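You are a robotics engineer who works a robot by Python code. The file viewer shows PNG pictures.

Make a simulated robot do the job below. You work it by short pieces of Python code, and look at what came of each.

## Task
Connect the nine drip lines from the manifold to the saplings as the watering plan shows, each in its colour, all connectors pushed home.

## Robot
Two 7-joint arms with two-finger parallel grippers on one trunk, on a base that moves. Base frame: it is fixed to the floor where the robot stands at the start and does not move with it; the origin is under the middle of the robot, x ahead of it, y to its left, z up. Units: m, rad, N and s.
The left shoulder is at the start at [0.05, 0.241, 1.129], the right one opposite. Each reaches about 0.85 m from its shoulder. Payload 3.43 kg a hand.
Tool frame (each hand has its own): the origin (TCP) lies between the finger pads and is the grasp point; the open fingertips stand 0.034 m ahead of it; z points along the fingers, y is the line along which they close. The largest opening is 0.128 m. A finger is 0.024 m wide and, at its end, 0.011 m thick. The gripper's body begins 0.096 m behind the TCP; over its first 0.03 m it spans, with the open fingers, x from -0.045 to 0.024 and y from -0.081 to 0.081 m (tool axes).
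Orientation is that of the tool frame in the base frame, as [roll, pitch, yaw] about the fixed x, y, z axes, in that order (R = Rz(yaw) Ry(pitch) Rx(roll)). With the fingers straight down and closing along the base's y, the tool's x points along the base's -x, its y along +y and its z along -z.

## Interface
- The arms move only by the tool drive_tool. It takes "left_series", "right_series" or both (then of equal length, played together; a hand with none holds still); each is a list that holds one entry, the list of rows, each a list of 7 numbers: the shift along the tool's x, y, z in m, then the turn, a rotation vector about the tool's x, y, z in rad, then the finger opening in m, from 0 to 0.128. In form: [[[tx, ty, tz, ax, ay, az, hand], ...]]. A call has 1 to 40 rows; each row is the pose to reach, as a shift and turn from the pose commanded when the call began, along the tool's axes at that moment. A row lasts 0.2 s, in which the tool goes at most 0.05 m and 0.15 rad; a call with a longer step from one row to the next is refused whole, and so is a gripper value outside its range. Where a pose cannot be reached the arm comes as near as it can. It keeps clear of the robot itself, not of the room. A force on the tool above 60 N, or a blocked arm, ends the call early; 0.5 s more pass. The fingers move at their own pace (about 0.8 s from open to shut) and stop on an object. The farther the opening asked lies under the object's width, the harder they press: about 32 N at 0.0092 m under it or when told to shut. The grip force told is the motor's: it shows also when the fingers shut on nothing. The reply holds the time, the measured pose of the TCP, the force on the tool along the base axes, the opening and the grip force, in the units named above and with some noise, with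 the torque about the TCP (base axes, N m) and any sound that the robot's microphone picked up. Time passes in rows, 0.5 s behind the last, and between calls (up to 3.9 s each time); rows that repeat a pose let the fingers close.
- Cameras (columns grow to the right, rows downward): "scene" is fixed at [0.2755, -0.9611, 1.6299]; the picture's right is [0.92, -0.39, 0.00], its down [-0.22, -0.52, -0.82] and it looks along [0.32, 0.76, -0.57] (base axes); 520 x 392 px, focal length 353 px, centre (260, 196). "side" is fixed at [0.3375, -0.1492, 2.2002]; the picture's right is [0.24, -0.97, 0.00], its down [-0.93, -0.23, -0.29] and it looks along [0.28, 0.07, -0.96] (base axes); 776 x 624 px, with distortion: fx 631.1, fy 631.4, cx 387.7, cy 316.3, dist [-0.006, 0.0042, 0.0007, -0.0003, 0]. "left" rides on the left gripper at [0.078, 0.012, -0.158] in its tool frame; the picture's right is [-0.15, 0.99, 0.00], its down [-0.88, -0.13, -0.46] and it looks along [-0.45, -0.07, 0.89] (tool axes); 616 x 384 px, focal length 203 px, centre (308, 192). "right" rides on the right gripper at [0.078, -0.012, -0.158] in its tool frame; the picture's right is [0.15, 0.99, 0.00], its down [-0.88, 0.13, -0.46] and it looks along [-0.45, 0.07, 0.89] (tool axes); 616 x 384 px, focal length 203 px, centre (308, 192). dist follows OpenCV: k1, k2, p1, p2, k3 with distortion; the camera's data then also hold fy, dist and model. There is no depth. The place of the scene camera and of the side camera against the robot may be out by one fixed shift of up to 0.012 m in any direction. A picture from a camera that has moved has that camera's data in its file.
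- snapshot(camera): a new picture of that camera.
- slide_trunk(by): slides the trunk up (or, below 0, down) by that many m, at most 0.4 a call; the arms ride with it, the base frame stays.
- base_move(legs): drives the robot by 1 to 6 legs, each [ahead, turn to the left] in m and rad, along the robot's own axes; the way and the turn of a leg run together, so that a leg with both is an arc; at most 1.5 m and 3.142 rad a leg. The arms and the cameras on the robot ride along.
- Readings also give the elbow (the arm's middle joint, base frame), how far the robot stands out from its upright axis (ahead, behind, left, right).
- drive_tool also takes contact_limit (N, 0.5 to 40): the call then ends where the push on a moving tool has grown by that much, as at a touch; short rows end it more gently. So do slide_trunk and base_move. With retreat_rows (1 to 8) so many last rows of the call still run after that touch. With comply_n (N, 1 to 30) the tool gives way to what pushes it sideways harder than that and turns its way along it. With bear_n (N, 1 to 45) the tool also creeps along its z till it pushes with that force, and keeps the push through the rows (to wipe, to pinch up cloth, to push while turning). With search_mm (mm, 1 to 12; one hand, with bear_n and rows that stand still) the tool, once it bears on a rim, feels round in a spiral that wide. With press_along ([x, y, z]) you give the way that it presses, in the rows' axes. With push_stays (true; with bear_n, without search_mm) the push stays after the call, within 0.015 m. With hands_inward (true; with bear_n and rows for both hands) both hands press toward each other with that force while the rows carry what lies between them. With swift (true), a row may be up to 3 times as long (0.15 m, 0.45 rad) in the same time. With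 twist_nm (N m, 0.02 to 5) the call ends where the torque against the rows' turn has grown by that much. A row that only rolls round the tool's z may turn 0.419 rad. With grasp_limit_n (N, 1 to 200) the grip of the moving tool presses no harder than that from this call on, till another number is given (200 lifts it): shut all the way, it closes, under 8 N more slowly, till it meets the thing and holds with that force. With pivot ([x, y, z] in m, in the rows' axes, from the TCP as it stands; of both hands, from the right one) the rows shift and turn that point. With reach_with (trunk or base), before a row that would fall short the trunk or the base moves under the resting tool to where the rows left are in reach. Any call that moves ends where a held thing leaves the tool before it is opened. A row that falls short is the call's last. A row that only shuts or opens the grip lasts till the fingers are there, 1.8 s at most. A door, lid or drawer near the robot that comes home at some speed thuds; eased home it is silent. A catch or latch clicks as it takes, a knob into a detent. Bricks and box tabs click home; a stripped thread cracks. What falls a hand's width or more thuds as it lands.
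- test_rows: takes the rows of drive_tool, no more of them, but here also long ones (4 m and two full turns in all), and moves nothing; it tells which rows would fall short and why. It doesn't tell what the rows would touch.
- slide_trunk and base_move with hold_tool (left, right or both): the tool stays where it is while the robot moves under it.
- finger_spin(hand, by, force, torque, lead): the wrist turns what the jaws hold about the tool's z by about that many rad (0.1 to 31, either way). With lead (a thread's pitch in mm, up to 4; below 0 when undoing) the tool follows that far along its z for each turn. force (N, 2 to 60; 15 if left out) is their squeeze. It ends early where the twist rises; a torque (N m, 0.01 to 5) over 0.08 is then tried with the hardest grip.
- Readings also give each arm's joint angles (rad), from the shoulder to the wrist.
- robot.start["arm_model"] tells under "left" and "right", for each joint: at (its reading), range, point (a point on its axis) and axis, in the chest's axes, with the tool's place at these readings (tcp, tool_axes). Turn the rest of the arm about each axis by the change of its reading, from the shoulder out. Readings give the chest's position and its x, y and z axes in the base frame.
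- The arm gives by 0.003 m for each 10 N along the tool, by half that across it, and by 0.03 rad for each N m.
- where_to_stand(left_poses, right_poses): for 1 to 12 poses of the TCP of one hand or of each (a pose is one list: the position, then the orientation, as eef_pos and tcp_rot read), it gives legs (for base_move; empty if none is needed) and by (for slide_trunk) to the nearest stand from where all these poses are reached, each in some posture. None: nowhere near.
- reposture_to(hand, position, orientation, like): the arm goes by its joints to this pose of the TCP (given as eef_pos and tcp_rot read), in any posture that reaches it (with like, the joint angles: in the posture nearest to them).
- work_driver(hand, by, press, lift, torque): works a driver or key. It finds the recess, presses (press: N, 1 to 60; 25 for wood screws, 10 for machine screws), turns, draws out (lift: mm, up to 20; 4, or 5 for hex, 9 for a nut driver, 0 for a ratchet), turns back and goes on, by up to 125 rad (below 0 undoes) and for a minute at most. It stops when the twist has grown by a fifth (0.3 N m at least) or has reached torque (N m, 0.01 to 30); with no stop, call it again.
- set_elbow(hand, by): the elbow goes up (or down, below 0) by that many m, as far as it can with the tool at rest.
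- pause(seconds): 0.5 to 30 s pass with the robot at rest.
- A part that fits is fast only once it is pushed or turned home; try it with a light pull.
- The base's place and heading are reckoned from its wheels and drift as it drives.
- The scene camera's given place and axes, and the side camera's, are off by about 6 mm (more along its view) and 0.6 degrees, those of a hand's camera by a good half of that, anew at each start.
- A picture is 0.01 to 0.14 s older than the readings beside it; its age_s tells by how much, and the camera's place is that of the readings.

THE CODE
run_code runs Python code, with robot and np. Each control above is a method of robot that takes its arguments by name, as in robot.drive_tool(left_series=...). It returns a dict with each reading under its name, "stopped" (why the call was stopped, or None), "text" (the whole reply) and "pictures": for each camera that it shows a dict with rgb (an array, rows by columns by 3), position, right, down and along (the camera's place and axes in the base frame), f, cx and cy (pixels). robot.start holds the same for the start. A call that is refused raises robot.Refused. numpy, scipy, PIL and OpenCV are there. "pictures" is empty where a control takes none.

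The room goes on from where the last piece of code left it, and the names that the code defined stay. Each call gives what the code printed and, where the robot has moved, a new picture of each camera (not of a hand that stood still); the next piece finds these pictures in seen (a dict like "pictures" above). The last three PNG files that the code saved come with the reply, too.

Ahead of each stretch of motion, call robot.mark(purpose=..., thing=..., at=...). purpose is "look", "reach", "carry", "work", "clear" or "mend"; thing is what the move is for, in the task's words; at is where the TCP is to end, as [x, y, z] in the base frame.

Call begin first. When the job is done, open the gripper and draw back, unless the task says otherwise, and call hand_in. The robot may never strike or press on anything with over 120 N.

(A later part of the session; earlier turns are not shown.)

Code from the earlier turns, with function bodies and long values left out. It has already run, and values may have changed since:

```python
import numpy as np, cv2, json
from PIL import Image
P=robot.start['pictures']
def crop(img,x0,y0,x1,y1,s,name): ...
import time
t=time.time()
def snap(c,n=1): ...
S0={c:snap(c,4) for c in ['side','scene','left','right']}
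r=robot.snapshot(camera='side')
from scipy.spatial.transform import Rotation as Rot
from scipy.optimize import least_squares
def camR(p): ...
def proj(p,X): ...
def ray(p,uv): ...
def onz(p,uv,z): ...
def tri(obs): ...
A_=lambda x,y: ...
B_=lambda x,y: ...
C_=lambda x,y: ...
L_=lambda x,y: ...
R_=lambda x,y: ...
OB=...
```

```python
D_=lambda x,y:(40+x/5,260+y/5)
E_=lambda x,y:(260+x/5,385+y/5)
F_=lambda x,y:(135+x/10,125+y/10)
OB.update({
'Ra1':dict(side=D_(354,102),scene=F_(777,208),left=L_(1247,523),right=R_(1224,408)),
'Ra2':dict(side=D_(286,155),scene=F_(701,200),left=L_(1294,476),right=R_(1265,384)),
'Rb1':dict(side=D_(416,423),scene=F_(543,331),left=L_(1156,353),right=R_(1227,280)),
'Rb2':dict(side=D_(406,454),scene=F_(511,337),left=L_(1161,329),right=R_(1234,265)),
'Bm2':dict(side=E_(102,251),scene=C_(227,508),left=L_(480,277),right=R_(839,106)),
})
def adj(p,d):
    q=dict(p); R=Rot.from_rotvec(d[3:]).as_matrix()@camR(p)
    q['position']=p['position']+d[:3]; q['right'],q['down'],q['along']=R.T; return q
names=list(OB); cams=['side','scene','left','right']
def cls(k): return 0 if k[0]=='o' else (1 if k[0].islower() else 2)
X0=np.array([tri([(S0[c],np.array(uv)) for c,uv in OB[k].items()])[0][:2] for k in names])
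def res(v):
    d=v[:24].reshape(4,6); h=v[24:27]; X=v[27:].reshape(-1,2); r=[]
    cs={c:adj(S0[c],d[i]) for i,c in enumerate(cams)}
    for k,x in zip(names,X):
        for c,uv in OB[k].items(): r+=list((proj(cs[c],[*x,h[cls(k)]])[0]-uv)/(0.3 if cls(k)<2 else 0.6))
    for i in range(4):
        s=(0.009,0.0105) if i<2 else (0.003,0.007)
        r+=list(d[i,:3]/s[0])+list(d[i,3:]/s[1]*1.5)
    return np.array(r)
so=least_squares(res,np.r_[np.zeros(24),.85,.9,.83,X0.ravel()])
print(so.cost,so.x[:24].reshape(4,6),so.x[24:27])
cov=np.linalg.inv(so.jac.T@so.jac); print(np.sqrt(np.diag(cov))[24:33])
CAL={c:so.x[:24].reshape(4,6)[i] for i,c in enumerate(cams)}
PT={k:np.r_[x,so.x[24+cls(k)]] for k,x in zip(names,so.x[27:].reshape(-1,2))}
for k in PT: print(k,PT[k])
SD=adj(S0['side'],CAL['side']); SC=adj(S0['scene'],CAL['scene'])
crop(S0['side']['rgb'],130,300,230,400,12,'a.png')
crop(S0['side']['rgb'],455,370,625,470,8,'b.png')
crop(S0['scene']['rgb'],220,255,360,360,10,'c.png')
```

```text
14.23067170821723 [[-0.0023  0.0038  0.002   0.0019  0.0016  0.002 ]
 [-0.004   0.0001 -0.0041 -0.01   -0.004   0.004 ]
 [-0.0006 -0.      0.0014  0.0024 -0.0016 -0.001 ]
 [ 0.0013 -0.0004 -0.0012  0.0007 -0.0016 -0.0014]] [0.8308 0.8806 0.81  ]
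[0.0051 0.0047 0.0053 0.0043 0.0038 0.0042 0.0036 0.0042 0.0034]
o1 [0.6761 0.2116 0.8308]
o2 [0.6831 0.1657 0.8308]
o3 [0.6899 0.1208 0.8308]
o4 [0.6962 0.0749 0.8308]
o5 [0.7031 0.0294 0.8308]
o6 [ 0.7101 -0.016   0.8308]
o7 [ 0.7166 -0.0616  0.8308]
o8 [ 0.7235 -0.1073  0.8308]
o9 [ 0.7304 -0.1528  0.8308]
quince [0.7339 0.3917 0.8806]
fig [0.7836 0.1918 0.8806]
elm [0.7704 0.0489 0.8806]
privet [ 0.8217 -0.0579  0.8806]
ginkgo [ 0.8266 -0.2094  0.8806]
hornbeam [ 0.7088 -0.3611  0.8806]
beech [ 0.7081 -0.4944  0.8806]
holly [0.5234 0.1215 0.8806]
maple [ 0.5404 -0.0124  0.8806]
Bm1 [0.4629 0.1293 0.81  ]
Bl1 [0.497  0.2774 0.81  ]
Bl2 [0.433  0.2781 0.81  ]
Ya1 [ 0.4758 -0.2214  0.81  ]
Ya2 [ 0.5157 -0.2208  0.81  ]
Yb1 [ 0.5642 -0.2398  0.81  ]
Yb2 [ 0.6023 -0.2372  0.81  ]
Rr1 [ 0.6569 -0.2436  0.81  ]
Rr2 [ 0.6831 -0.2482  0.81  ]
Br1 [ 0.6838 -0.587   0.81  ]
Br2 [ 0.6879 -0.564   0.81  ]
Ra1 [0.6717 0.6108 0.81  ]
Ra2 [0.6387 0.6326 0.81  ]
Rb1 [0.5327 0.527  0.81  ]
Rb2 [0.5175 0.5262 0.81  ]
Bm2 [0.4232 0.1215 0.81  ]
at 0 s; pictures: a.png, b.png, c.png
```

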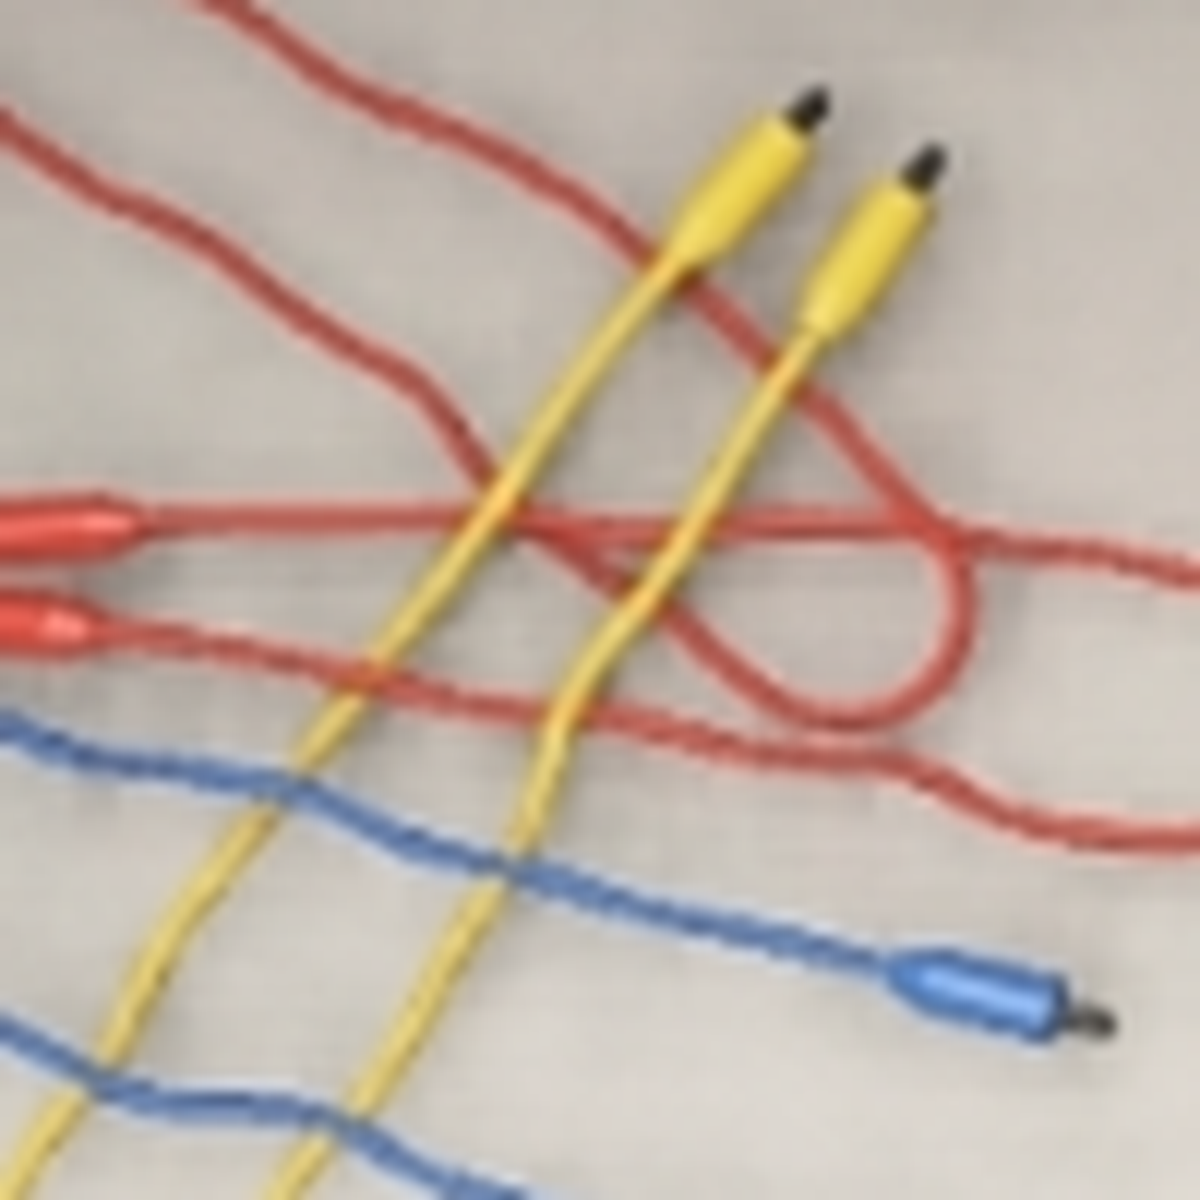

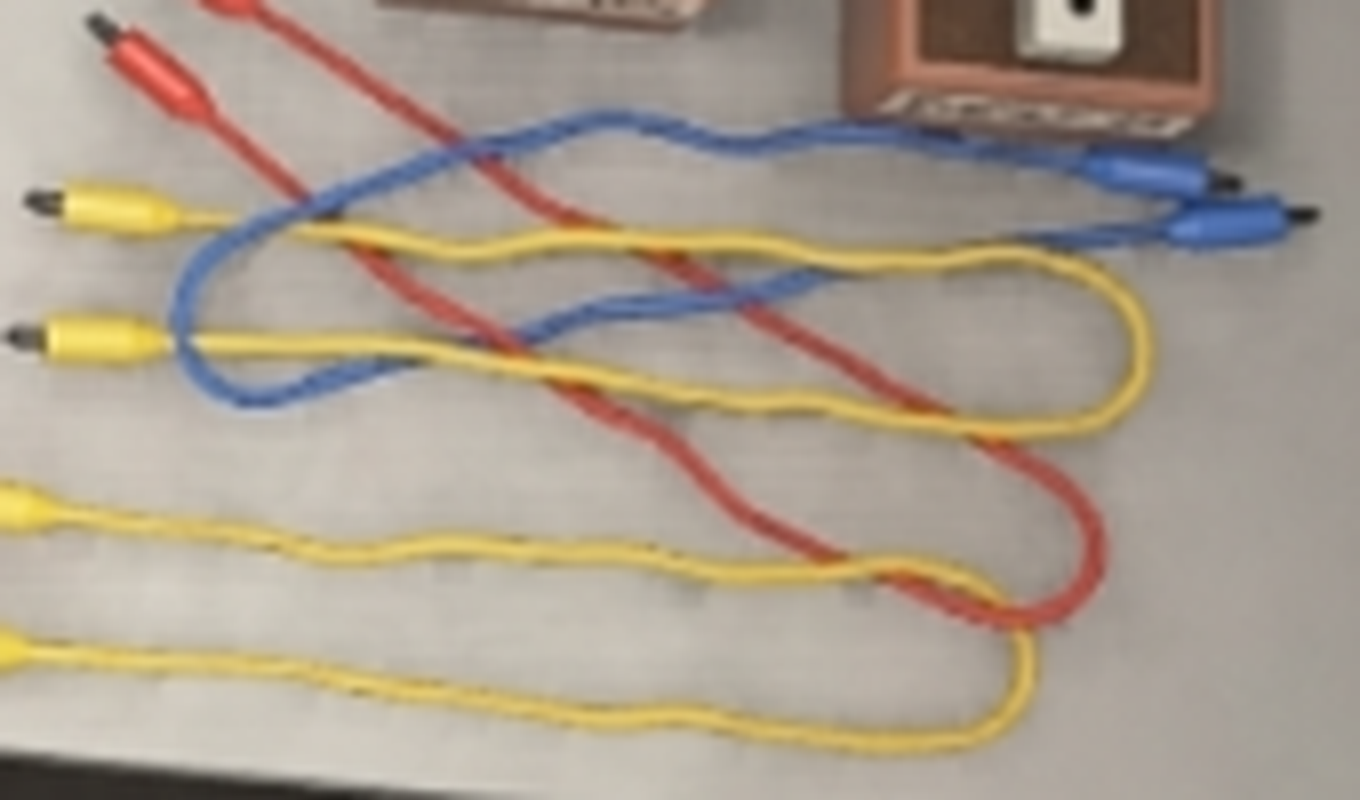

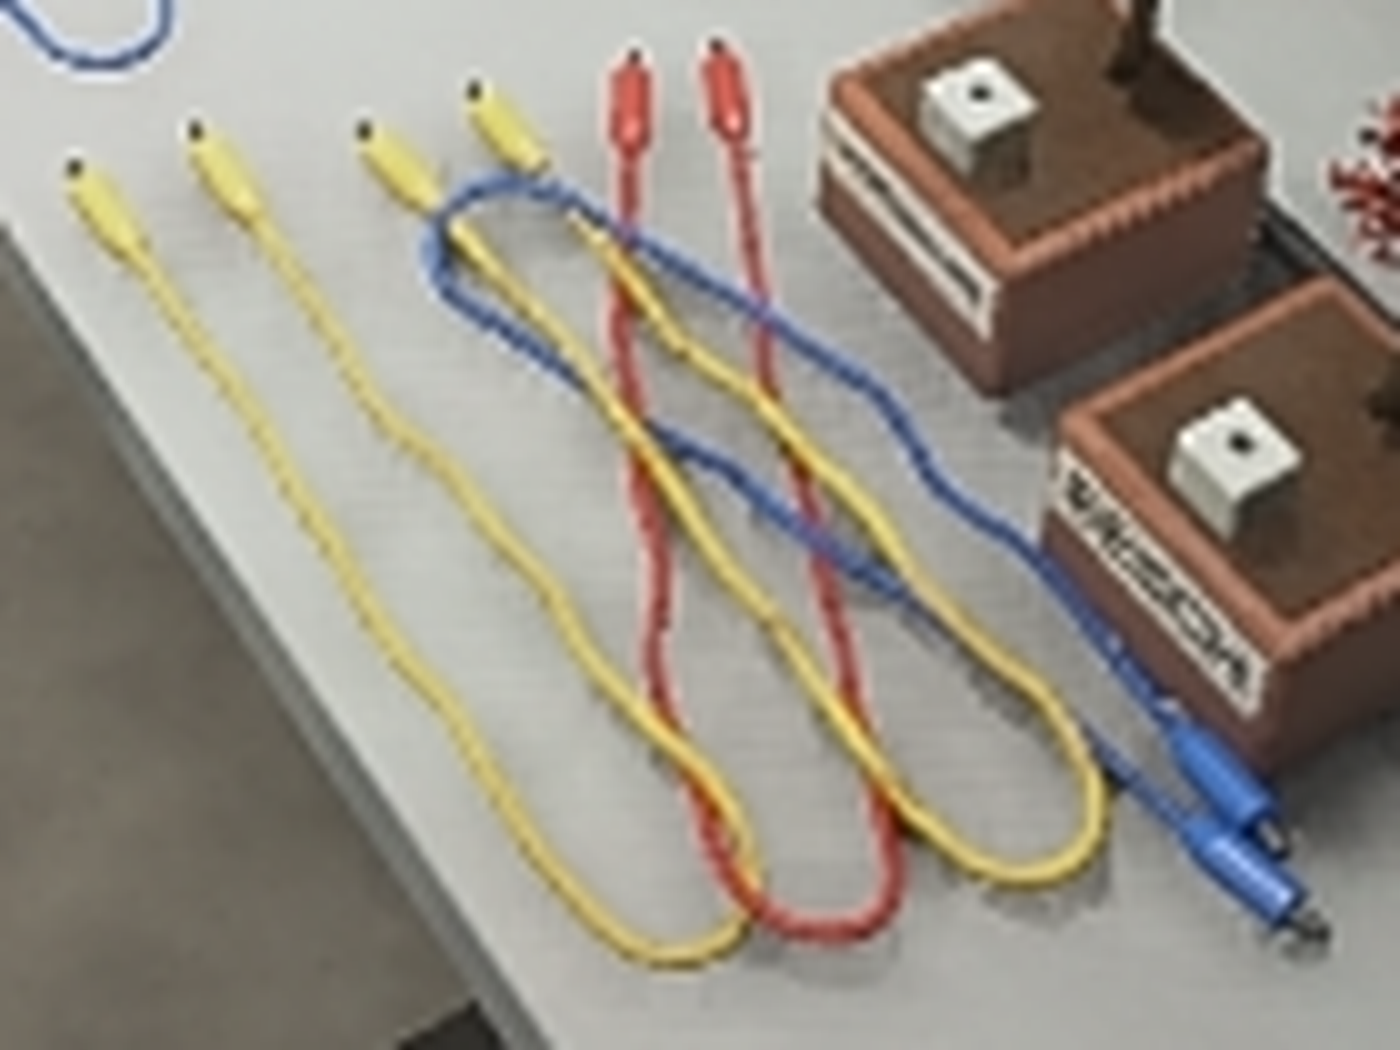

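```python
cr={'quince':((196,236),(543,132),(543,100)),'fig':((295.5,234),(693,213),(697,175)),'elm':((347.5,256),(745,297),(748,258)),'privet':((403.7,245),(876,362),(883,318)),'ginkgo':((473,255),(1002,457),(1015,405)),'hornbeam':((532,324.5),(972,657),(985,605)),'beech':((597.5,338),(1115,812),(1130,755)),'holly':((287.3,354.5),(408,312),(408,270)),'maple':((351,361),(490,387),(490,338))}
CR={}
for k,(a,b,c) in cr.items():
    X,e=tri([(SD,np.array(a)),(SC,np.array(C_(*b)))]); d=ray(SC,C_(*c)); t=np.linalg.norm((X-SC['position'])[:2])/np.linalg.norm(d[:2])
    CR[k]=X; print(k,X,e,'top',(SC['position']+t*d)[2])
for uv in [(49,424),(99,219),(639,481),(636,263)]: print(onz(SD,uv,0.804))
print('bottle',tri([(SD,np.array((661,233))),(SC,np.array((451,223)))]))
print('knee',tri([(SD,np.array((272,545))),(S0['left'],np.array((313,72)))]),tri([(SD,np.array((366,570))),(S0['left'],np.array((250,85)))]))
crop(S0['side']['rgb'],110,450,330,624,6,'a.png')
crop(S0['side']['rgb'],330,470,550,624,6,'b.png')
crop(S0['scene']['rgb'],0,0,200,392,3.5,'c.png')
```

```text
quince [0.7853 0.3997 0.9342] [array([ 0.5, -0.9]), array([-0.5,  0.1])] top 0.9658966096398659
fig [0.835  0.1862 0.9483] [array([ 0.2, -0.4]), array([-0.2,  0.1])] top 0.9829451538803656
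elm [0.8191 0.0647 0.9387] [array([ 0.9, -1.6]), array([-1. ,  0.3])] top 0.9740854290317396
privet [ 0.8726 -0.0459  0.934 ] [array([ 0.4, -0.6]), array([-0.4,  0.1])] top 0.9721050139776862
ginkgo [ 0.8795 -0.1964  0.9481] [array([ 0.3, -0.5]), array([-0.4,  0.1])] top 0.9906261683565514
hornbeam [ 0.7608 -0.3477  0.94  ] [array([ 0.6, -0.9]), array([-0.7,  0.2])] top 0.9809173414454362
beech [ 0.7614 -0.4822  0.9469] [array([ 0.3, -0.5]), array([-0.4,  0.1])] top 0.9888793114509143
holly [0.5749 0.1278 0.9461] [array([ 0.2, -0.4]), array([-0.2,  0.1])] top 0.9818276659803261
maple [ 0.5919 -0.0033  0.9557] [array([ 0.4, -0.8]), array([-0.5,  0.1])] top 0.9955814869097258
[0.3242 0.6246 0.804 ]
[0.8154 0.7002 0.804 ]
[ 0.5151 -0.6531  0.804 ]
[ 1.0136 -0.5818  0.804 ]
bottle (array([ 0.949 , -0.5318,  1.0903]), [array([ 0.5, -0.5]), array([-0.5,  0.2])])
knee (array([0.1668, 0.1269, 0.4596]), [array([0. , 1.1]), array([0.3, 0.7])]) (array([ 0.1719, -0.1249,  0.4742]), [array([ 0. , -0.4]), array([-0.1, -0.3])])
at 0 s; pictures: a.png, b.png, c.png
```

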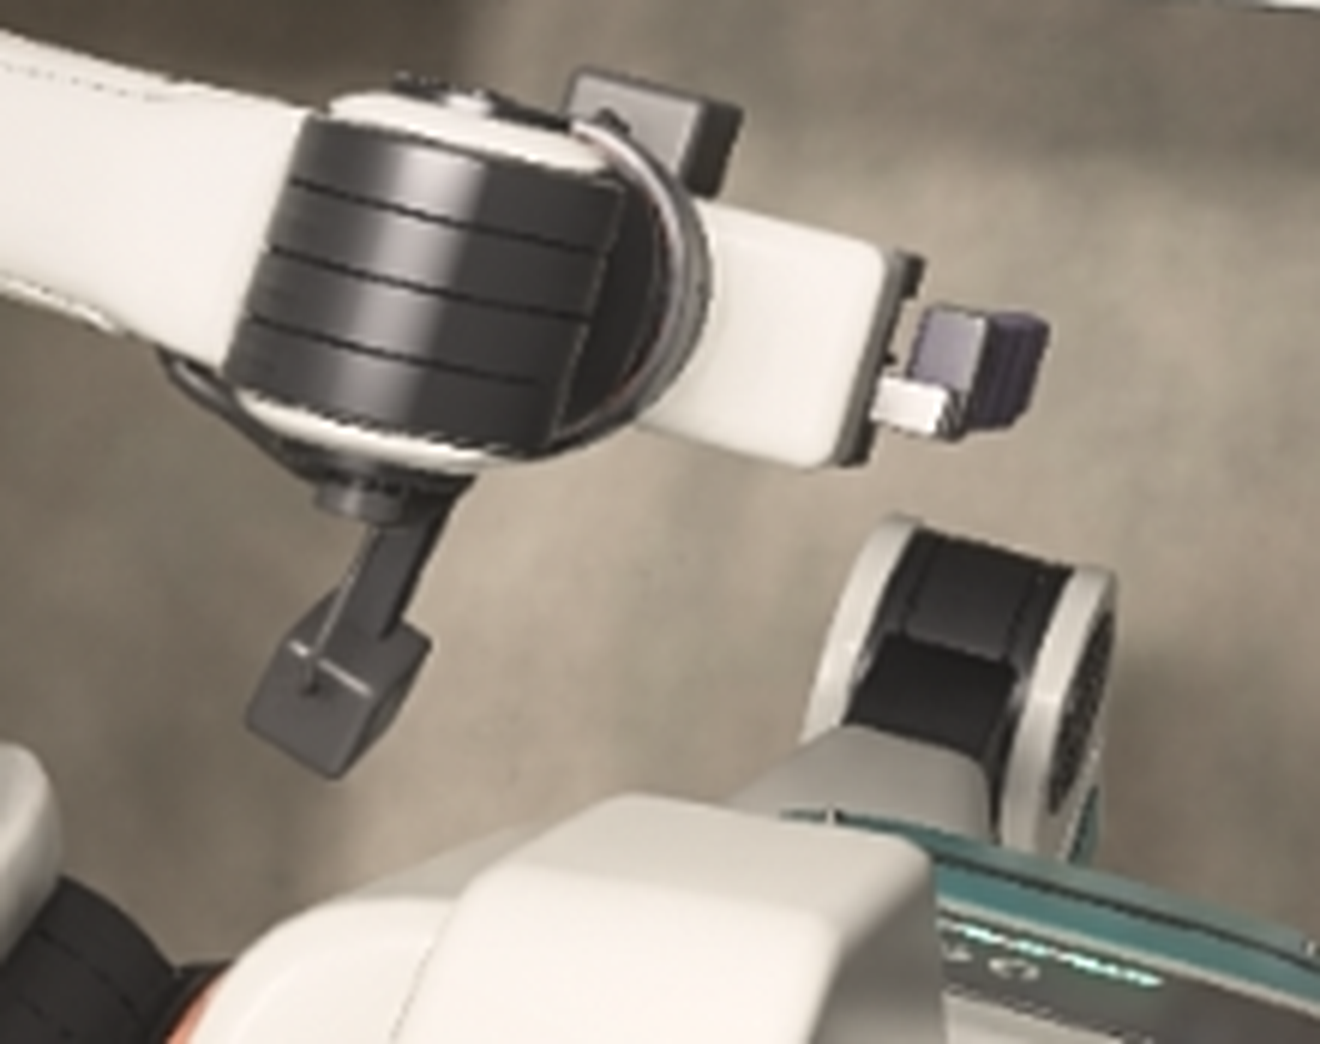

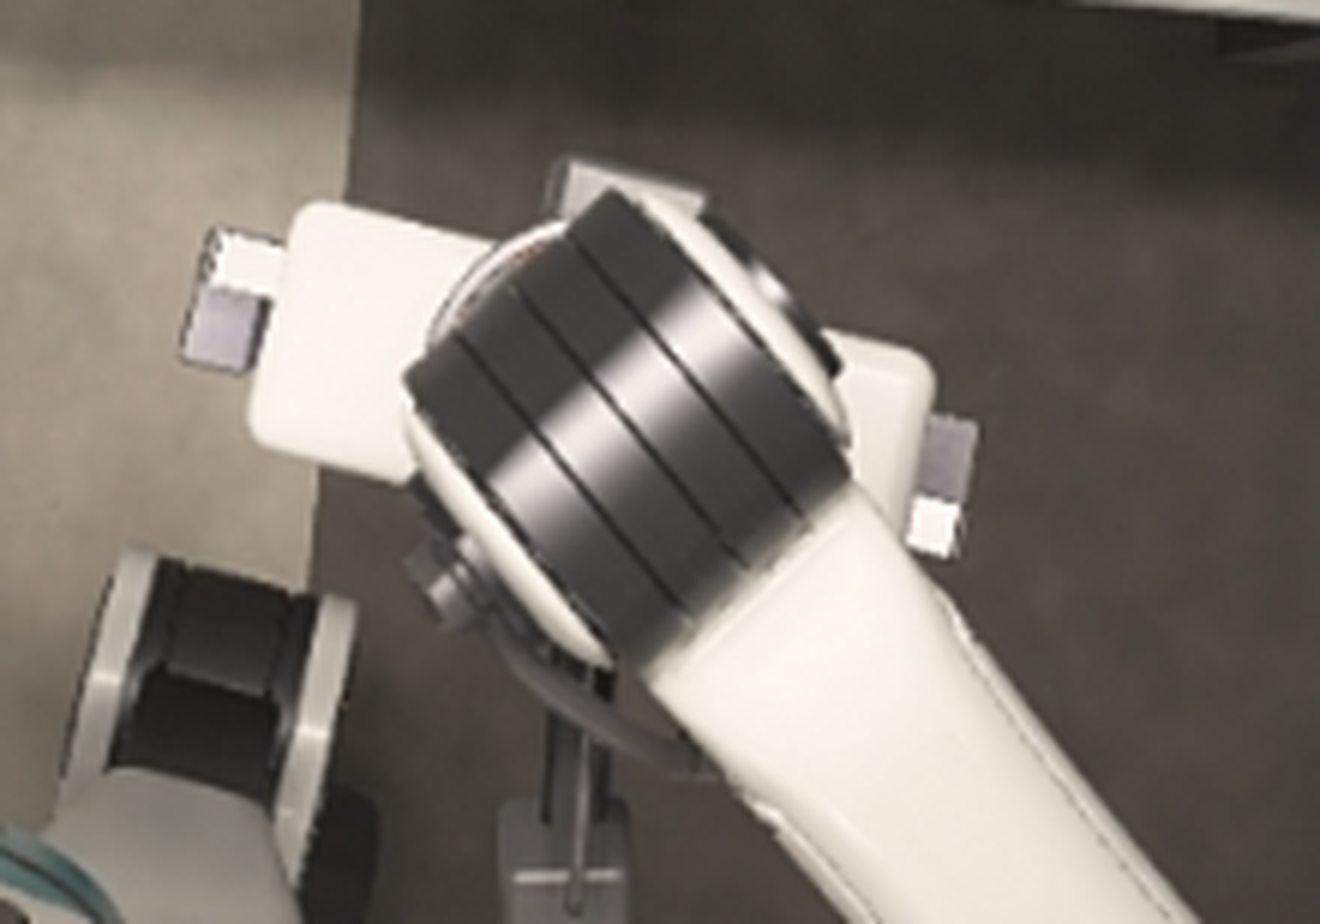

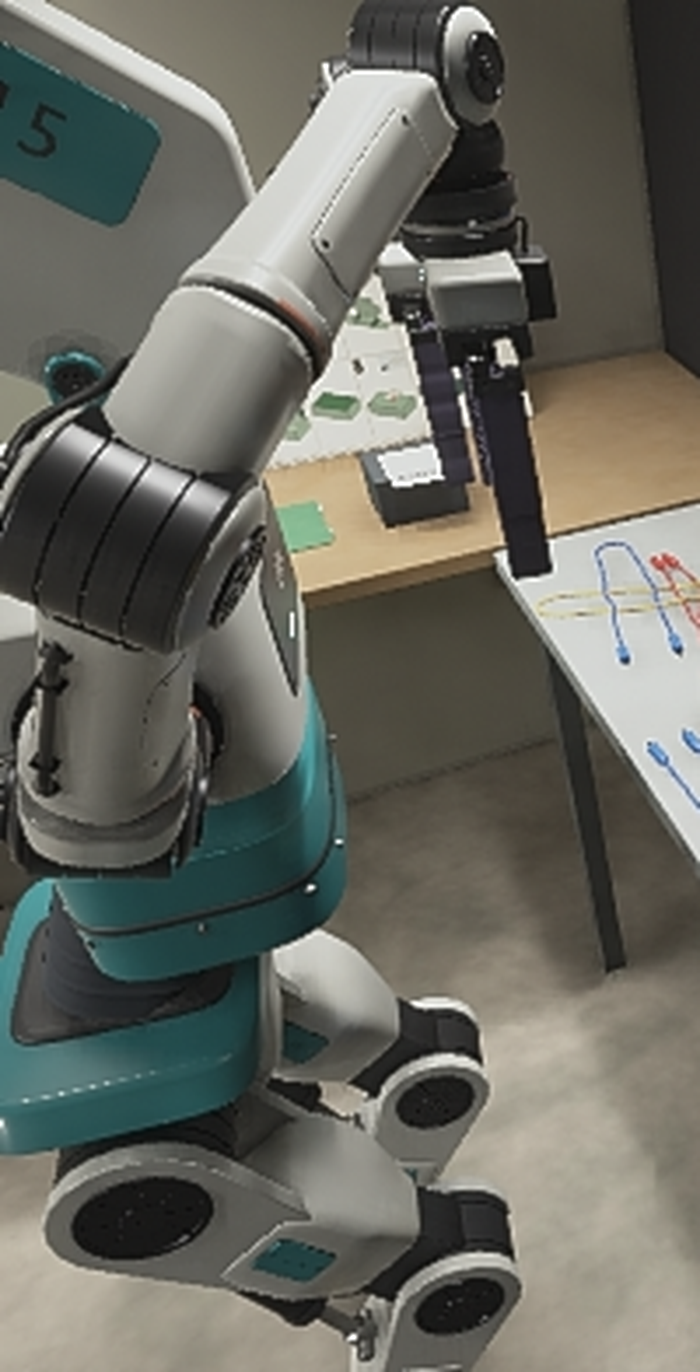

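```python
AM=robot.start['arm_model']
R0=np.array([[-1,0,0],[0,1,0],[0,0,-1.]])
def Rz(a): return Rot.from_euler('z',a,degrees=True).as_matrix()
def Ry(a): return Rot.from_euler('y',a,degrees=True).as_matrix()
def ori(phi,beta): return Rz(phi)@Ry(-beta)@R0     # beta>0: fingers lean toward heading phi, camera underneath
def rod(a,t):
    K=np.array([[0,-a[2],a[1]],[a[2],0,-a[0]],[-a[1],a[0],0]]); return np.eye(3)+np.sin(t)*K+(1-np.cos(t))*K@K
AMn={h:dict(at=np.array(m['at']),rng=np.array(m['range']),pt=np.array(m['point']),ax=np.array(m['axis'])/np.linalg.norm(m['axis'],axis=1)[:,None],tcp=np.array(m['tcp']),T=np.array(m['tool_axes']).T) for h,m in AM.items()}
def fk(h,q):
    m=AMn[h]; R=np.eye(3); t=np.zeros(3); pts=[];axs=[]
    for i in range(7):
        pts.append(R@m['pt'][i]+t); axs.append(R@m['ax'][i])
        Ri=rod(m['ax'][i],q[i]-m['at'][i]); t=t+R@(m['pt'][i]-Ri@m['pt'][i]); R=R@Ri
    return R@m['tcp']+t,R@m['T'],np.array(pts),np.array(axs)
def ik(h,p,R,q0,it=40,pull=0.0):
    m=AMn[h]; q=np.array(q0,float); lo,hi=m['rng'].T
    for k in range(it):
        x,Rc,pts,axs=fk(h,q); e=np.r_[p-x,0.25*Rot.from_matrix(R@Rc.T).as_rotvec()]
        J=np.r_[np.cross(axs,x-pts).T,0.25*axs.T]
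        mid=(lo+hi)/2; u=(q-mid)/((hi-lo)/2); g=-pull*u**7
        if np.linalg.norm(e)<2e-4 and (pull==0 or k>3): break
        W=np.ones(7)
        for _ in range(3):
            Jw=J*W; Ji=Jw.T@np.linalg.inv(Jw@Jw.T+1e-5*np.eye(6)); dq=W*(Ji@e)+W*((np.eye(7)-Ji@Jw)@g)
            bl=((q>=hi-1e-6)&(dq>0))|((q<=lo+1e-6)&(dq<0))
            if not bl.any(): break
            W[bl]=0
        q=np.clip(q+dq*min(1,0.3/max(abs(dq).max(),1e-9)),lo,hi)
    x,Rc,pts,axs=fk(h,q); e=np.r_[p-x,0.25*Rot.from_matrix(R@Rc.T).as_rotvec()]
    return q,np.linalg.norm(e)
def box(x0,x1,y0,y1,z0,z1,s=0.008):
    g=[np.linspace(a,b,max(2,int(np.ceil((b-a)/s))+1)) for a,b in((x0,x1),(y0,y1),(z0,z1))]
    G=np.array(np.meshgrid(*g)).reshape(3,-1).T
    m=(np.isclose(G[:,0],x0)|np.isclose(G[:,0],x1)|np.isclose(G[:,1],y0)|np.isclose(G[:,1],y1)|np.isclose(G[:,2],z0)|np.isclose(G[:,2],z1)); return G[m]
def handpts(h,w=0.025):
    s=1 if h=='left' else -1
    f=[box(-.012,.012,w/2,w/2+.011,-.0,.034),box(-.014,.014,w/2,w/2+.018,-.096,0)]
    f+=[a*[1,-1,1] for a in f]
    cy=s*0.014
    return dict(fing=np.vstack(f),body=np.vstack([box(-.024,.024,-.066,.066,-.16,-.096,.012),box(-.045,-.024,-.018,.018,-.16,-.12,.012)]),cam=np.vstack([box(.066,.106,cy-.017,cy+.017,-.192,-.15,.012),box(.024,.07,cy-.012,cy+.004,-.18,-.16,.012)]),wrist=box(-.04,.04,-.04,.04,-.275,-.16,.02))
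def tool(r,h): return np.array(r[h+'_eef_pos']),Rot.from_euler('xyz',r[h+'_tcp_rot']).as_matrix()
def overlay(p,pts,bx,s,name,col=(255,0,255)):
    x0,y0,x1,y1=bx; im=np.array(Image.fromarray(p['rgb'][y0:y1,x0:x1]).resize((int((x1-x0)*s),int((y1-y0)*s)),Image.LANCZOS))
    for u in proj(p,pts): cv2.circle(im,(int(round((u[0]-x0)*s)),int(round((u[1]-y0)*s))),2,col,-1)
    Image.fromarray(im).save(name)
pp=[]
for h in('left','right'):
    p,R=tool(robot.start,h); H=handpts(h,.128); pp.append(np.vstack([H['fing'],H['body'],H['cam']])@R.T+p)
overlay(SD,np.vstack(pp),(130,450,510,624),4,'a.png')
overlay(SC,np.vstack(pp),(80,0,200,180),6,'b.png')
for h in('left','right'):
    x,R,pts,axs=fk(h,np.zeros(7)); print(h,x,R,pts,axs)
```

```text
left [ 0.0499  0.2412 -0.846 ] [[-1.      0.     -0.    ]
 [ 0.      1.      0.0002]
 [ 0.      0.0002 -1.    ]] [[ 0.05    0.1768  0.    ]
 [ 0.05    0.2412  0.    ]
 [ 0.05    0.2411 -0.0929]
 [ 0.07    0.2411 -0.3099]
 [ 0.0498  0.2412 -0.406 ]
 [ 0.0499  0.2412 -0.61  ]
 [ 0.0499  0.2413 -0.665 ]] [[ 0.     -1.      0.    ]
 [ 1.      0.     -0.    ]
 [-0.     -0.0001  1.    ]
 [-0.     -1.     -0.0001]
 [ 0.0001 -0.0001  1.    ]
 [ 0.     -1.     -0.0002]
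 [ 0.     -0.0002  1.    ]]
right [ 0.0499 -0.2412 -0.8461] [[-1.      0.      0.0001]
 [ 0.      1.      0.    ]
 [-0.0001  0.     -1.    ]] [[ 0.05   -0.1767  0.    ]
 [ 0.05   -0.2411  0.    ]
 [ 0.05   -0.2411 -0.093 ]
 [ 0.0699 -0.2412 -0.31  ]
 [ 0.0499 -0.2412 -0.406 ]
 [ 0.0499 -0.2412 -0.6101]
 [ 0.0499 -0.2412 -0.6651]] [[ 0.     -1.      0.    ]
 [-1.      0.     -0.0001]
 [ 0.     -0.     -1.    ]
 [-0.     -1.      0.    ]
 [ 0.0001 -0.0001 -1.    ]
 [ 0.0001 -1.      0.    ]
 [ 0.0001  0.     -1.    ]]
at 0 s; pictures: a.png, b.png
```

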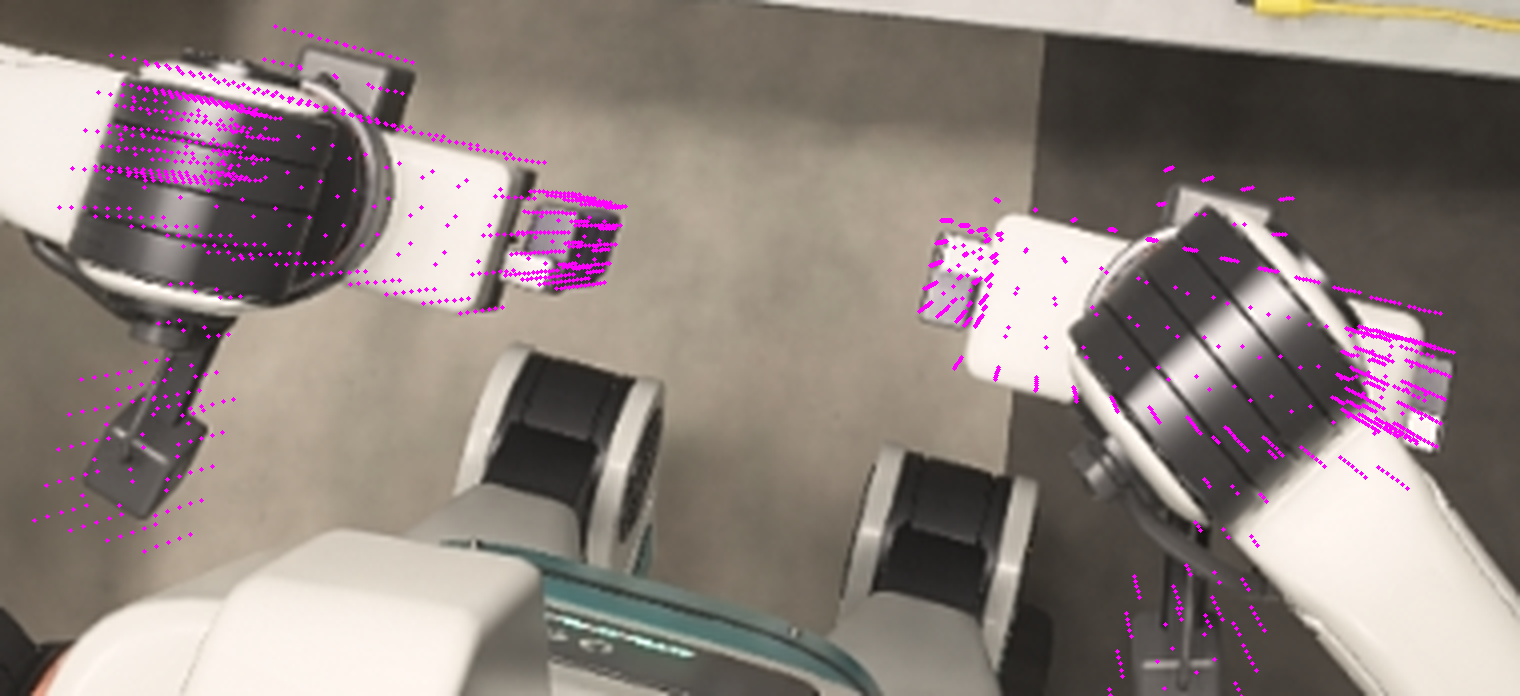

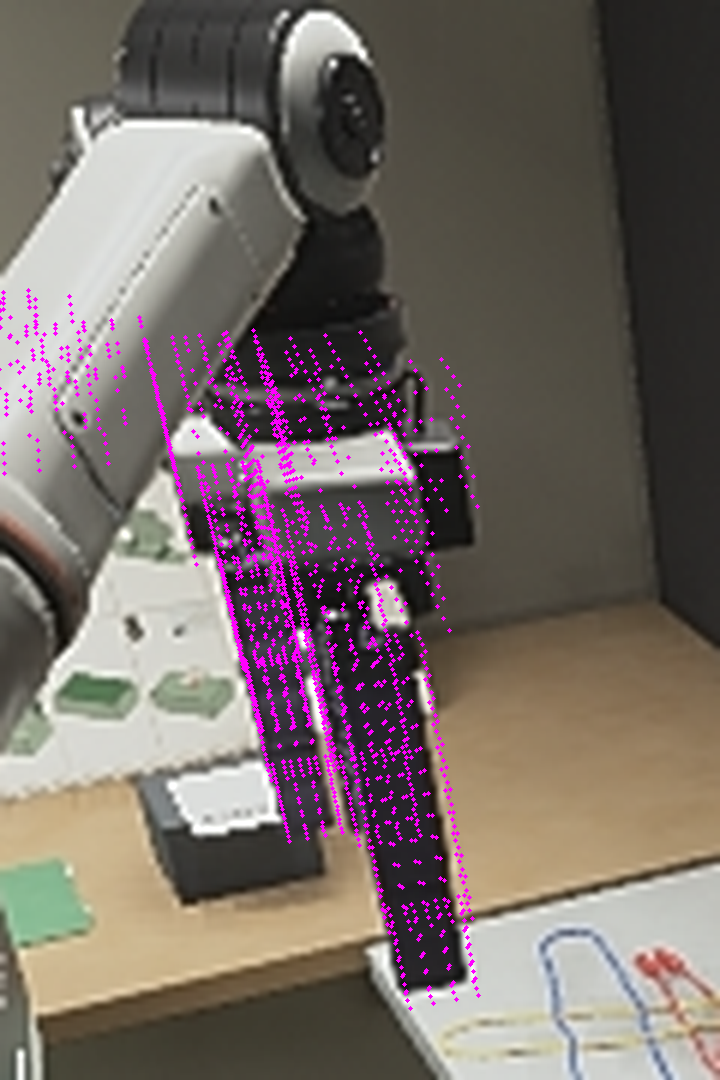

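```python
ZT=0.804
pl={'Bm1':(E_(108,159),E_(208,160)),'Bm2':(E_(102,251),E_(203,252)),
'Bl1':(D_(915,627),D_(820,603)),'Bl2':(D_(868,767),D_(772,738)),
'Ra1':(D_(354,102),D_(438,143)),'Ra2':(D_(286,155),D_(366,197)),
'Rb1':(D_(416,423),D_(514,417)),'Rb2':(D_(406,454),D_(500,463)),
'Yl1':(D_(793,238),D_(731,311)),'Yl2':(D_(840,261),D_(787,342)),
'Ya1':(B_(194,1173),B_(293,1183)),'Ya2':(B_(213,1083),B_(311,1097)),
'Yb1':(B_(278,986),B_(380,989)),'Yb2':(B_(290,901),B_(390,910)),
'Rr1':(B_(331,786),B_(407,848)),'Rr2':(B_(352,733),B_(441,785)),
'Br1':(B_(1100,910),B_(1000,919)),'Br2':(B_(1052,890),B_(950,878))}
PL={}
for k,(a,b) in pl.items():
    A=onz(SD,a,.81);B=onz(SD,b,.81); d=A-B; PL[k]=(A,np.degrees(np.arctan2(d[1],d[0]))); print(k,A,round(PL[k][1]),round(np.linalg.norm(d),4))
POTS=['quince','fig','elm','privet','ginkgo','hornbeam','beech','holly','maple']
TOP=dict(quince=.966,fig=.983,elm=.974,privet=.972,ginkgo=.991,hornbeam=.981,beech=.989,holly=.982,maple=.996)
def envdist(X,skip=None,which=False):
    best={}
    for k in POTS:
        c=CR[k]; s=PT[k]; u=(c-s)[:2]; u=u/np.linalg.norm(u); v=np.array([-u[1],u[0]])
        r=np.linalg.norm(X[:,:2]-c[:2],axis=1)
        zc=np.clip(X[:,2],TOP[k]-.052,TOP[k]-.022)
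        best['c_'+k]=(np.hypot(r,X[:,2]-zc)-.026).min()
        best['t_'+k]=(np.hypot(r,X[:,2]-np.clip(X[:,2],.85,.94))-.005).min()
        m=s[:2]+u*.024; q=np.c_[abs((X[:,:2]-m)@u)-.047,abs((X[:,:2]-m)@v)-.043,X[:,2]-.866]
        best['p_'+k]=(np.linalg.norm(np.maximum(q,0),axis=1)+np.minimum(q.max(1),0)).min()
    best['wall']=((np.array([.8154,.7002])-X[:,:2])@np.array([.9883,.1528])).min()
    best['bottle']=(np.hypot(np.linalg.norm(X[:,:2]-[.949,-.532],axis=1),np.maximum(X[:,2]-1.05,0))-.05).min()
    k=min(best,key=best.get); return (best[k],k) if which else best[k]
def plugframe(al,back=0.0145,below=0.0055):
    # shoulder point and axis of the plug in the tool frame
    a=np.radians(al); d=np.array([np.sin(a),0,np.cos(a)]); up=np.array([np.cos(a),0,-np.sin(a)])
    C1=np.array([-.012,0,.034]); return C1+up*below+d*back,d
al=30; sh,dd=plugframe(al); print(sh,dd)
for k in [f'o{i}' for i in range(1,10)]+POTS:
    row=[]
    for phi in range(-120,121,15):
        R=ori(phi,al); p=PT[k]-R@sh; H=handpts('right'); X=np.vstack([H['body'],H['cam'],H['fing'][H['fing'][:,2]<.01]])@R.T+p
        row.append(int(1000*envdist(X)))
    print(f'{k:9s}',' '.join(f'{x:4d}' for x in row))
print(' '*9,' '.join(f'{x:4d}' for x in range(-120,121,15)))
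```

```text
Bm1 [0.462  0.1297 0.81  ] 103 0.044
Bm2 [0.4231 0.1207 0.81  ] 103 0.0441
Bl1 [0.4976 0.2768 0.81  ] -90 0.0447
Bl2 [0.4332 0.2774 0.81  ] -92 0.0453
Ra1 [0.6716 0.6112 0.81  ] 78 0.0467
Ra2 [0.6393 0.6325 0.81  ] 77 0.0451
Rb1 [0.5324 0.5271 0.81  ] 107 0.0445
Rb2 [0.5177 0.5264 0.81  ] 98 0.0435
Yl1 [0.6574 0.3889 0.81  ] -22 0.0434
Yl2 [0.652  0.3641 0.81  ] -15 0.0442
Ya1 [ 0.4759 -0.2213  0.81  ] 98 0.043
Ya2 [ 0.5156 -0.221   0.81  ] 96 0.043
Yb1 [ 0.5637 -0.2396  0.81  ] 102 0.0449
Yb2 [ 0.6019 -0.2369  0.81  ] 99 0.0444
Rr1 [ 0.6571 -0.2439  0.81  ] 63 0.0433
Rr2 [ 0.6831 -0.2481  0.81  ] 72 0.0458
Br1 [ 0.6842 -0.5867  0.81  ] -71 0.045
Br2 [ 0.688  -0.5648  0.81  ] -83 0.0452
[0.     0.     0.0438] [0.5   0.    0.866]
o1           0   31   57   61   65   48   31   15   -8  -11   -1    0   -7  -14    9   27   -5
o2          29   38   45   49   28   11   -5  -24  -18  -14  -15  -21  -22    3   17   23   12
o3           9   27   35   19    4  -15  -22  -14  -14  -16  -23  -23   -6    4    8   11   -3
o4           0    7   13   11  -12   -6   -2    0  -13  -15   -9   -9  -17  -11   12   10    2
o5          -9    2    6   13    5  -23   -8  -19  -21  -20  -21  -24  -11    7   22   17    9
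o6          -2   -5   13   19  -11  -21  -19  -19  -17  -22  -21    0   16   34   35   28   16
o7          -1   18   18   13  -12   -8  -14   -3  -12   -3   20   37   54   58   53   48   16
o8         -19   18   39   14    5  -22   -4   11   16   42   63   67   63   45   12   19   22
o9           9   18   45   38  -11  -21   31   42   60   65   58   50   43   22  -24   -7   15
quince     -15   -8   -4    0    7   16   23   29   33   34   30   24   17    9    1   -4   -7
fig        -24   -4    0    7   16   24   30   34   26   20   25   17    9    1   -3   -8  -14
elm        -22  -13   -7   -4    2   10   14   20    5   -3   21   27   21   13    5   -1   -6
privet     -24  -10   -5   -1    5   13   21   26   33   35   32   26   20   11    3   -2   -6
ginkgo     -17   -8   -3    2    9   17   25   33   38   33   25   31   23   16    8    1   -3
hornbeam   -18   -9   -4    0    6   14   22   29   35   37   34   29   21    4    5    0   -4
beech      -16   -8   -2    3    9   17   25   33   38   40   37   31   23   15    7    1   -4
holly      -15   -8   -4    1    8   17   25   31   35   34   31   24   16    8    0   -4   -8
maple      -16   -9   -2    4   12   19   27   34   38   38   35   29   22   14    7    0   -6
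          -120 -105  -90  -75  -60  -45  -30  -15    0   15   30   45   60   75   90  105  120
at 0 s; pictures: none, as the robot has not moved
```

```python
TIP=0.010
def pickpose(tip,psi,al,back=None,zt=None):
    if back is None: back=0.024*np.sin(np.radians(al))+0.0028
    sh,dd=plugframe(al,back); R=ori(psi+180,-(90-al)); s=np.array(tip)-R@dd*TIP
    if zt is not None: s[2]=zt+0.006
    return s-R@sh,R,sh,dd
H=handpts('right'); HP=np.vstack([H['body'],H['cam'],H['wrist'],H['fing']])
for k,(A,psi) in PL.items():
    out=[]
    for al in(22,26,30,35,40):
        for dy in(0,):
            p,R,_,_=pickpose(A,psi+dy,al); d,w=envdist(HP@R.T+p,which=True); out.append(f'{al}:{d*1000:4.0f} {w[:6]:6s}')
    print(k,' | '.join(out))
# analytic sweep of the elbow for feasibility
rng=np.random.default_rng(0)
def feas(h,p,R,cp,cR,n=14):
    pc=cR.T@(p-cp); Rc=cR.T@R; m=AMn[h]; best=-1
    w=pc-Rc[:,2]*.236; D=np.linalg.norm(w-m['pt'][1])
    if D>0.612: return -1,D,None
    bq=None
    for i in range(n):
        q0=np.array([rng.uniform(0,2),rng.uniform(.2,1.2),rng.uniform(-1.6,0),1.2,rng.uniform(-2.5,2.5),rng.uniform(.3,1.8),rng.uniform(-2.8,2.8)])
        q,e=ik(h,pc,Rc,q0,it=30,pull=.1)
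        if e<1e-3 and q[5]>0:
            mg=np.minimum(q-m['rng'][:,0],m['rng'][:,1]-q).min()
            if mg>best: best,bq=mg,q
    return best,D,bq
b=0.19; th=0.148; cp=np.array([b*np.cos(th/2),b*np.sin(th/2),1.13]); cR=Rz(np.degrees(th))
for k,h in [('Bm1','right'),('Bm2','right'),('Bl1','left'),('Bl2','left'),('Ra1','left'),('Rb1','left'),('Yl1','left'),('Ya1','right'),('Yb2','right'),('Rr2','right'),('Br1','right'),('Br1','left')]:
    p,R,_,_=pickpose(*PL[k],28); print(k,h,feas(h,p,R,cp,cR))
sh,dd=plugframe(26,.0133)
for k,h,phi in [('o1','left',-82),('o4','left',-82),('o4','right',-82),('o3','right',-82),('o6','right',-82),('o9','right',-82),('o5','left',90),('o7','right',90),('ginkgo','right',5),('ginkgo','left',20),('beech','right',0),('quince','left',0),('holly','right',0),('maple','right',0),('fig','left',10)]:
    R=ori(phi,26); print(k,h,phi,feas(h,PT[k]-R@sh,R,cp,cR))
```

```text
Bm1 22: -24 p_mapl | 26: -15 p_mapl | 30:  -7 p_mapl | 35:  -2 p_mapl | 40:  -0 p_holl
Bm2 22:  -7 p_mapl | 26:  -6 p_mapl | 30:  -5 p_mapl | 35:   3 p_mapl | 40:  13 p_mapl
Bl1 22: 124 p_holl | 26: 124 p_holl | 30: 124 p_holl | 35: 124 p_holl | 40: 124 p_holl
Bl2 22: 133 p_holl | 26: 133 p_holl | 30: 133 p_holl | 35: 133 p_holl | 40: 133 p_holl
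Ra1 22:   4 p_quin | 26:   5 p_quin | 30:  10 p_quin | 35:  20 p_quin | 40:  32 p_quin
Ra2 22:  44 p_quin | 26:  45 p_quin | 30:  46 p_quin | 35:  52 p_quin | 40:  59 p_quin
Rb1 22:  48 p_holl | 26:  61 p_quin | 30:  65 p_quin | 35:  68 p_quin | 40:  71 p_quin
Rb2 22:  49 p_holl | 26:  65 c_holl | 30:  70 c_holl | 35:  81 c_holl | 40:  96 c_holl
Yl1 22:  52 p_quin | 26:  52 p_quin | 30:  52 p_quin | 35:  52 p_quin | 40:  52 p_quin
Yl2 22:  64 p_quin | 26:  64 p_quin | 30:  64 p_quin | 35:  64 p_quin | 40:  64 p_quin
Ya1 22: 113 p_beec | 26: 116 p_beec | 30: 117 p_horn | 35: 117 p_horn | 40: 118 p_horn
Ya2 22:  83 p_beec | 26:  84 p_horn | 30:  85 p_horn | 35:  85 p_horn | 40:  85 p_horn
Yb1 22:  24 p_beec | 26:  26 p_beec | 30:  27 p_horn | 35:  27 p_horn | 40:  29 p_horn
Yb2 22:  -2 p_horn | 26:  -2 p_horn | 30:  -2 p_horn | 35:   3 p_horn | 40:  13 p_horn
Rr1 22:  23 p_horn | 26:  23 p_horn | 30:  23 p_horn | 35:  23 p_horn | 40:  23 p_horn
Rr2 22: -10 p_horn | 26: -10 p_horn | 30: -10 p_horn | 35:  -9 p_horn | 40: -10 p_horn
Br1 22:  -5 p_beec | 26:  -5 p_beec | 30:  -5 p_beec | 35:  -5 p_beec | 40:  -5 p_beec
Br2 22: -27 p_beec | 26: -27 p_beec | 30: -26 p_beec | 35: -26 p_beec | 40: -26 p_beec
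Bm1 right (np.float64(0.3616641463364014), np.float64(0.3250287934741212), array([ 0.0139,  0.3301, -0.4338,  2.1516, -1.9017,  1.3718, -0.9429]))
Bm2 right (np.float64(0.2431689802340884), np.float64(0.29379090381574696), array([ 1.4634,  0.7659, -2.2444,  2.2701,  2.5635,  0.0256,  1.5665]))
Bl1 left (np.float64(0.8169550257562592), np.float64(0.44414644103979195), array([ 1.0594,  1.3437, -1.576 ,  1.6465, -0.5343,  1.1902, -1.9418]))
Bl2 left (np.float64(0.712855209989796), np.float64(0.4105280028998659), array([ 0.2841,  1.4663, -0.8256,  1.8004, -0.6244,  1.2184, -1.9585]))
Ra1 left (np.float64(0.41053602252398474), np.float64(0.46620820182791184), array([0.4026, 0.0091, 0.109 , 1.5384, 2.1734, 1.3613, 1.0122]))
Rb1 left (np.float64(0.14222606196499488), np.float64(0.44819987510055376), array([ 1.6826,  0.5154, -2.3806,  1.6264, -1.8338,  1.8497,  2.8597]))
Yl1 left (np.float64(0.5172557091531427), np.float64(0.36437549319926005), array([-0.4087,  1.2651, -0.0448,  1.996 , -1.6403,  0.2196, -0.4336]))
Ya1 right (np.float64(0.6613839859813613), np.float64(0.39864059385490125), array([ 0.2426,  1.7469, -1.085 ,  1.8519, -0.2676,  1.087 , -2.3211]))
Yb2 right (np.float64(0.6488394809438425), np.float64(0.4943986971685272), array([ 0.8469,  1.3937, -1.3368,  1.3887, -0.4792,  1.3583, -2.0202]))
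Rr2 right (np.float64(0.9970061257786467), np.float64(0.47045599878859196), array([ 0.0078,  1.4226, -0.4582,  1.5163, -0.4432,  0.9734, -1.8112]))
Br1 right (np.float64(0.4367097477365592), np.float64(0.3972781444675437), array([0.1751, 0.0353, 0.5541, 1.8579, 2.3279, 1.2192, 0.7612]))
Br1 left (-1, np.float64(0.7468845138132524), None)
o1 left -82 (np.float64(0.7422512963343122), np.float64(0.4640041952681423), array([ 1.4757,  0.7722, -1.5845,  1.5486, -1.2909,  1.1835,  2.2597]))
o4 left -82 (np.float64(0.4842757433542677), np.float64(0.48220833258057827), array([ 1.1441,  0.3621, -1.0866,  1.4546, -1.75  ,  1.4523,  2.5177]))
o4 right -82 (np.float64(0.08585779830039897), np.float64(0.5811462029806513), array([ 1.4518, -0.2719, -1.5393,  0.7631, -1.9328,  1.9213, -0.5642]))
o3 right -82 (-1, np.float64(0.6105513979134852), None)
o6 right -82 (np.float64(0.24612781213634438), np.float64(0.5310908463352616), array([ 1.9025, -0.1086, -2.3195,  1.1677, -1.1279,  1.4452, -0.5252]))
o9 right -82 (np.float64(0.20809579663412192), np.float64(0.47927343199352385), array([ 1.9703,  0.2688, -2.3575,  1.4709, -1.3184,  1.3723, -0.5698]))
o5 left 90 (-1, np.float64(0.6144549118996456), None)
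o7 right 90 (np.float64(0.6127532254848256), np.float64(0.4458971329521746), array([ 1.5441,  0.8753, -1.6853,  1.6382, -1.29  ,  1.0887,  2.3892]))
ginkgo right 5 (np.float64(0.7199989090235754), np.float64(0.4289245608091522), array([ 1.715 ,  0.9889, -1.7584,  1.7175, -1.8416,  1.1805, -2.282 ]))
ginkgo left 20 (-1, np.float64(0.7202963836285073), None)
beech right 0 (np.float64(0.1679429043923928), np.float64(0.41600070857006033), array([1.301 , 0.0402, 1.3413, 1.7758, 2.2671, 1.8392, 1.6671]))
quince left 0 (np.float64(0.4938223366313883), np.float64(0.4276658249705309), array([ 1.7123,  1.0021, -1.7536,  1.7232, -1.7683,  1.1195, -2.5081]))
holly right 0 (np.float64(0.26922302965051503), np.float64(0.3609866009614011), array([ 1.9738, -0.1322, -1.7958,  2.0095, -1.6708,  1.447 , -0.8548]))
maple right 0 (np.float64(0.08033295479432967), np.float64(0.24928245416387745), array([ 1.5234,  0.3626, -1.53  ,  2.4329, -1.9577,  1.8839, -0.9934]))
fig left 10 (np.float64(0.5994653288942011), np.float64(0.46713467928324065), array([ 1.5554,  0.4106, -1.5451,  1.5337, -2.003 ,  1.4077, -1.9619]))
at 0 s; pictures: none, as the robot has not moved
```

```python
robot.mark(purpose='reach',thing='drip lines on the table',at=[0.50,-0.14,1.28])
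r=robot.base_move(legs=[[0.16,0.148]])
print(r['text'])
LAST=r
```

```text
time_s: 1.7
left_eef_pos: [0.4421, 0.1422, 1.2172]
left_tcp_rot: [-3.142, 0.002, -2.995]
left_contact_force: [0.2, -0.2, -0.6]
left_ft_torque: [-0.02, 0.01, 0.02]
left_gripper_width: 0.1281
left_finger_force: 0.0
left_joint angles: [2.236, 0.433, -1.234, 1.703, -0.815, 2.011, -1.585]
left_elbow: [0.3833, 0.403, 1.3102]
right_eef_pos: [0.5069, -0.1367, 1.2784]
right_tcp_rot: [-3.14, 0.0, -2.995]
right_contact_force: [-0.1, 0.3, -0.7]
right_ft_torque: [-0.02, 0.02, 0.01]
right_gripper_width: 0.1281
right_finger_force: 0.0
right_joint angles: [2.772, 0.614, -1.92, 1.513, -0.616, 2.011, -2.197]
right_elbow: [0.3739, -0.3667, 1.3703]
trunk travel left (down, up): [-0.3, 0.101]
robot x, y, heading: [0.1661, 0.0128, 0.149]
stands out: [0.364, 0.28, 0.42, 0.476]
chest position: [0.1655, 0.0125, 1.1293]
chest axes: [[0.9893, 0.1459, -0.0005], [-0.1459, 0.9893, -0.0001], [0.0005, 0.0001, 1.0]]
at 2 s; pictures: scene, right, left, side
```

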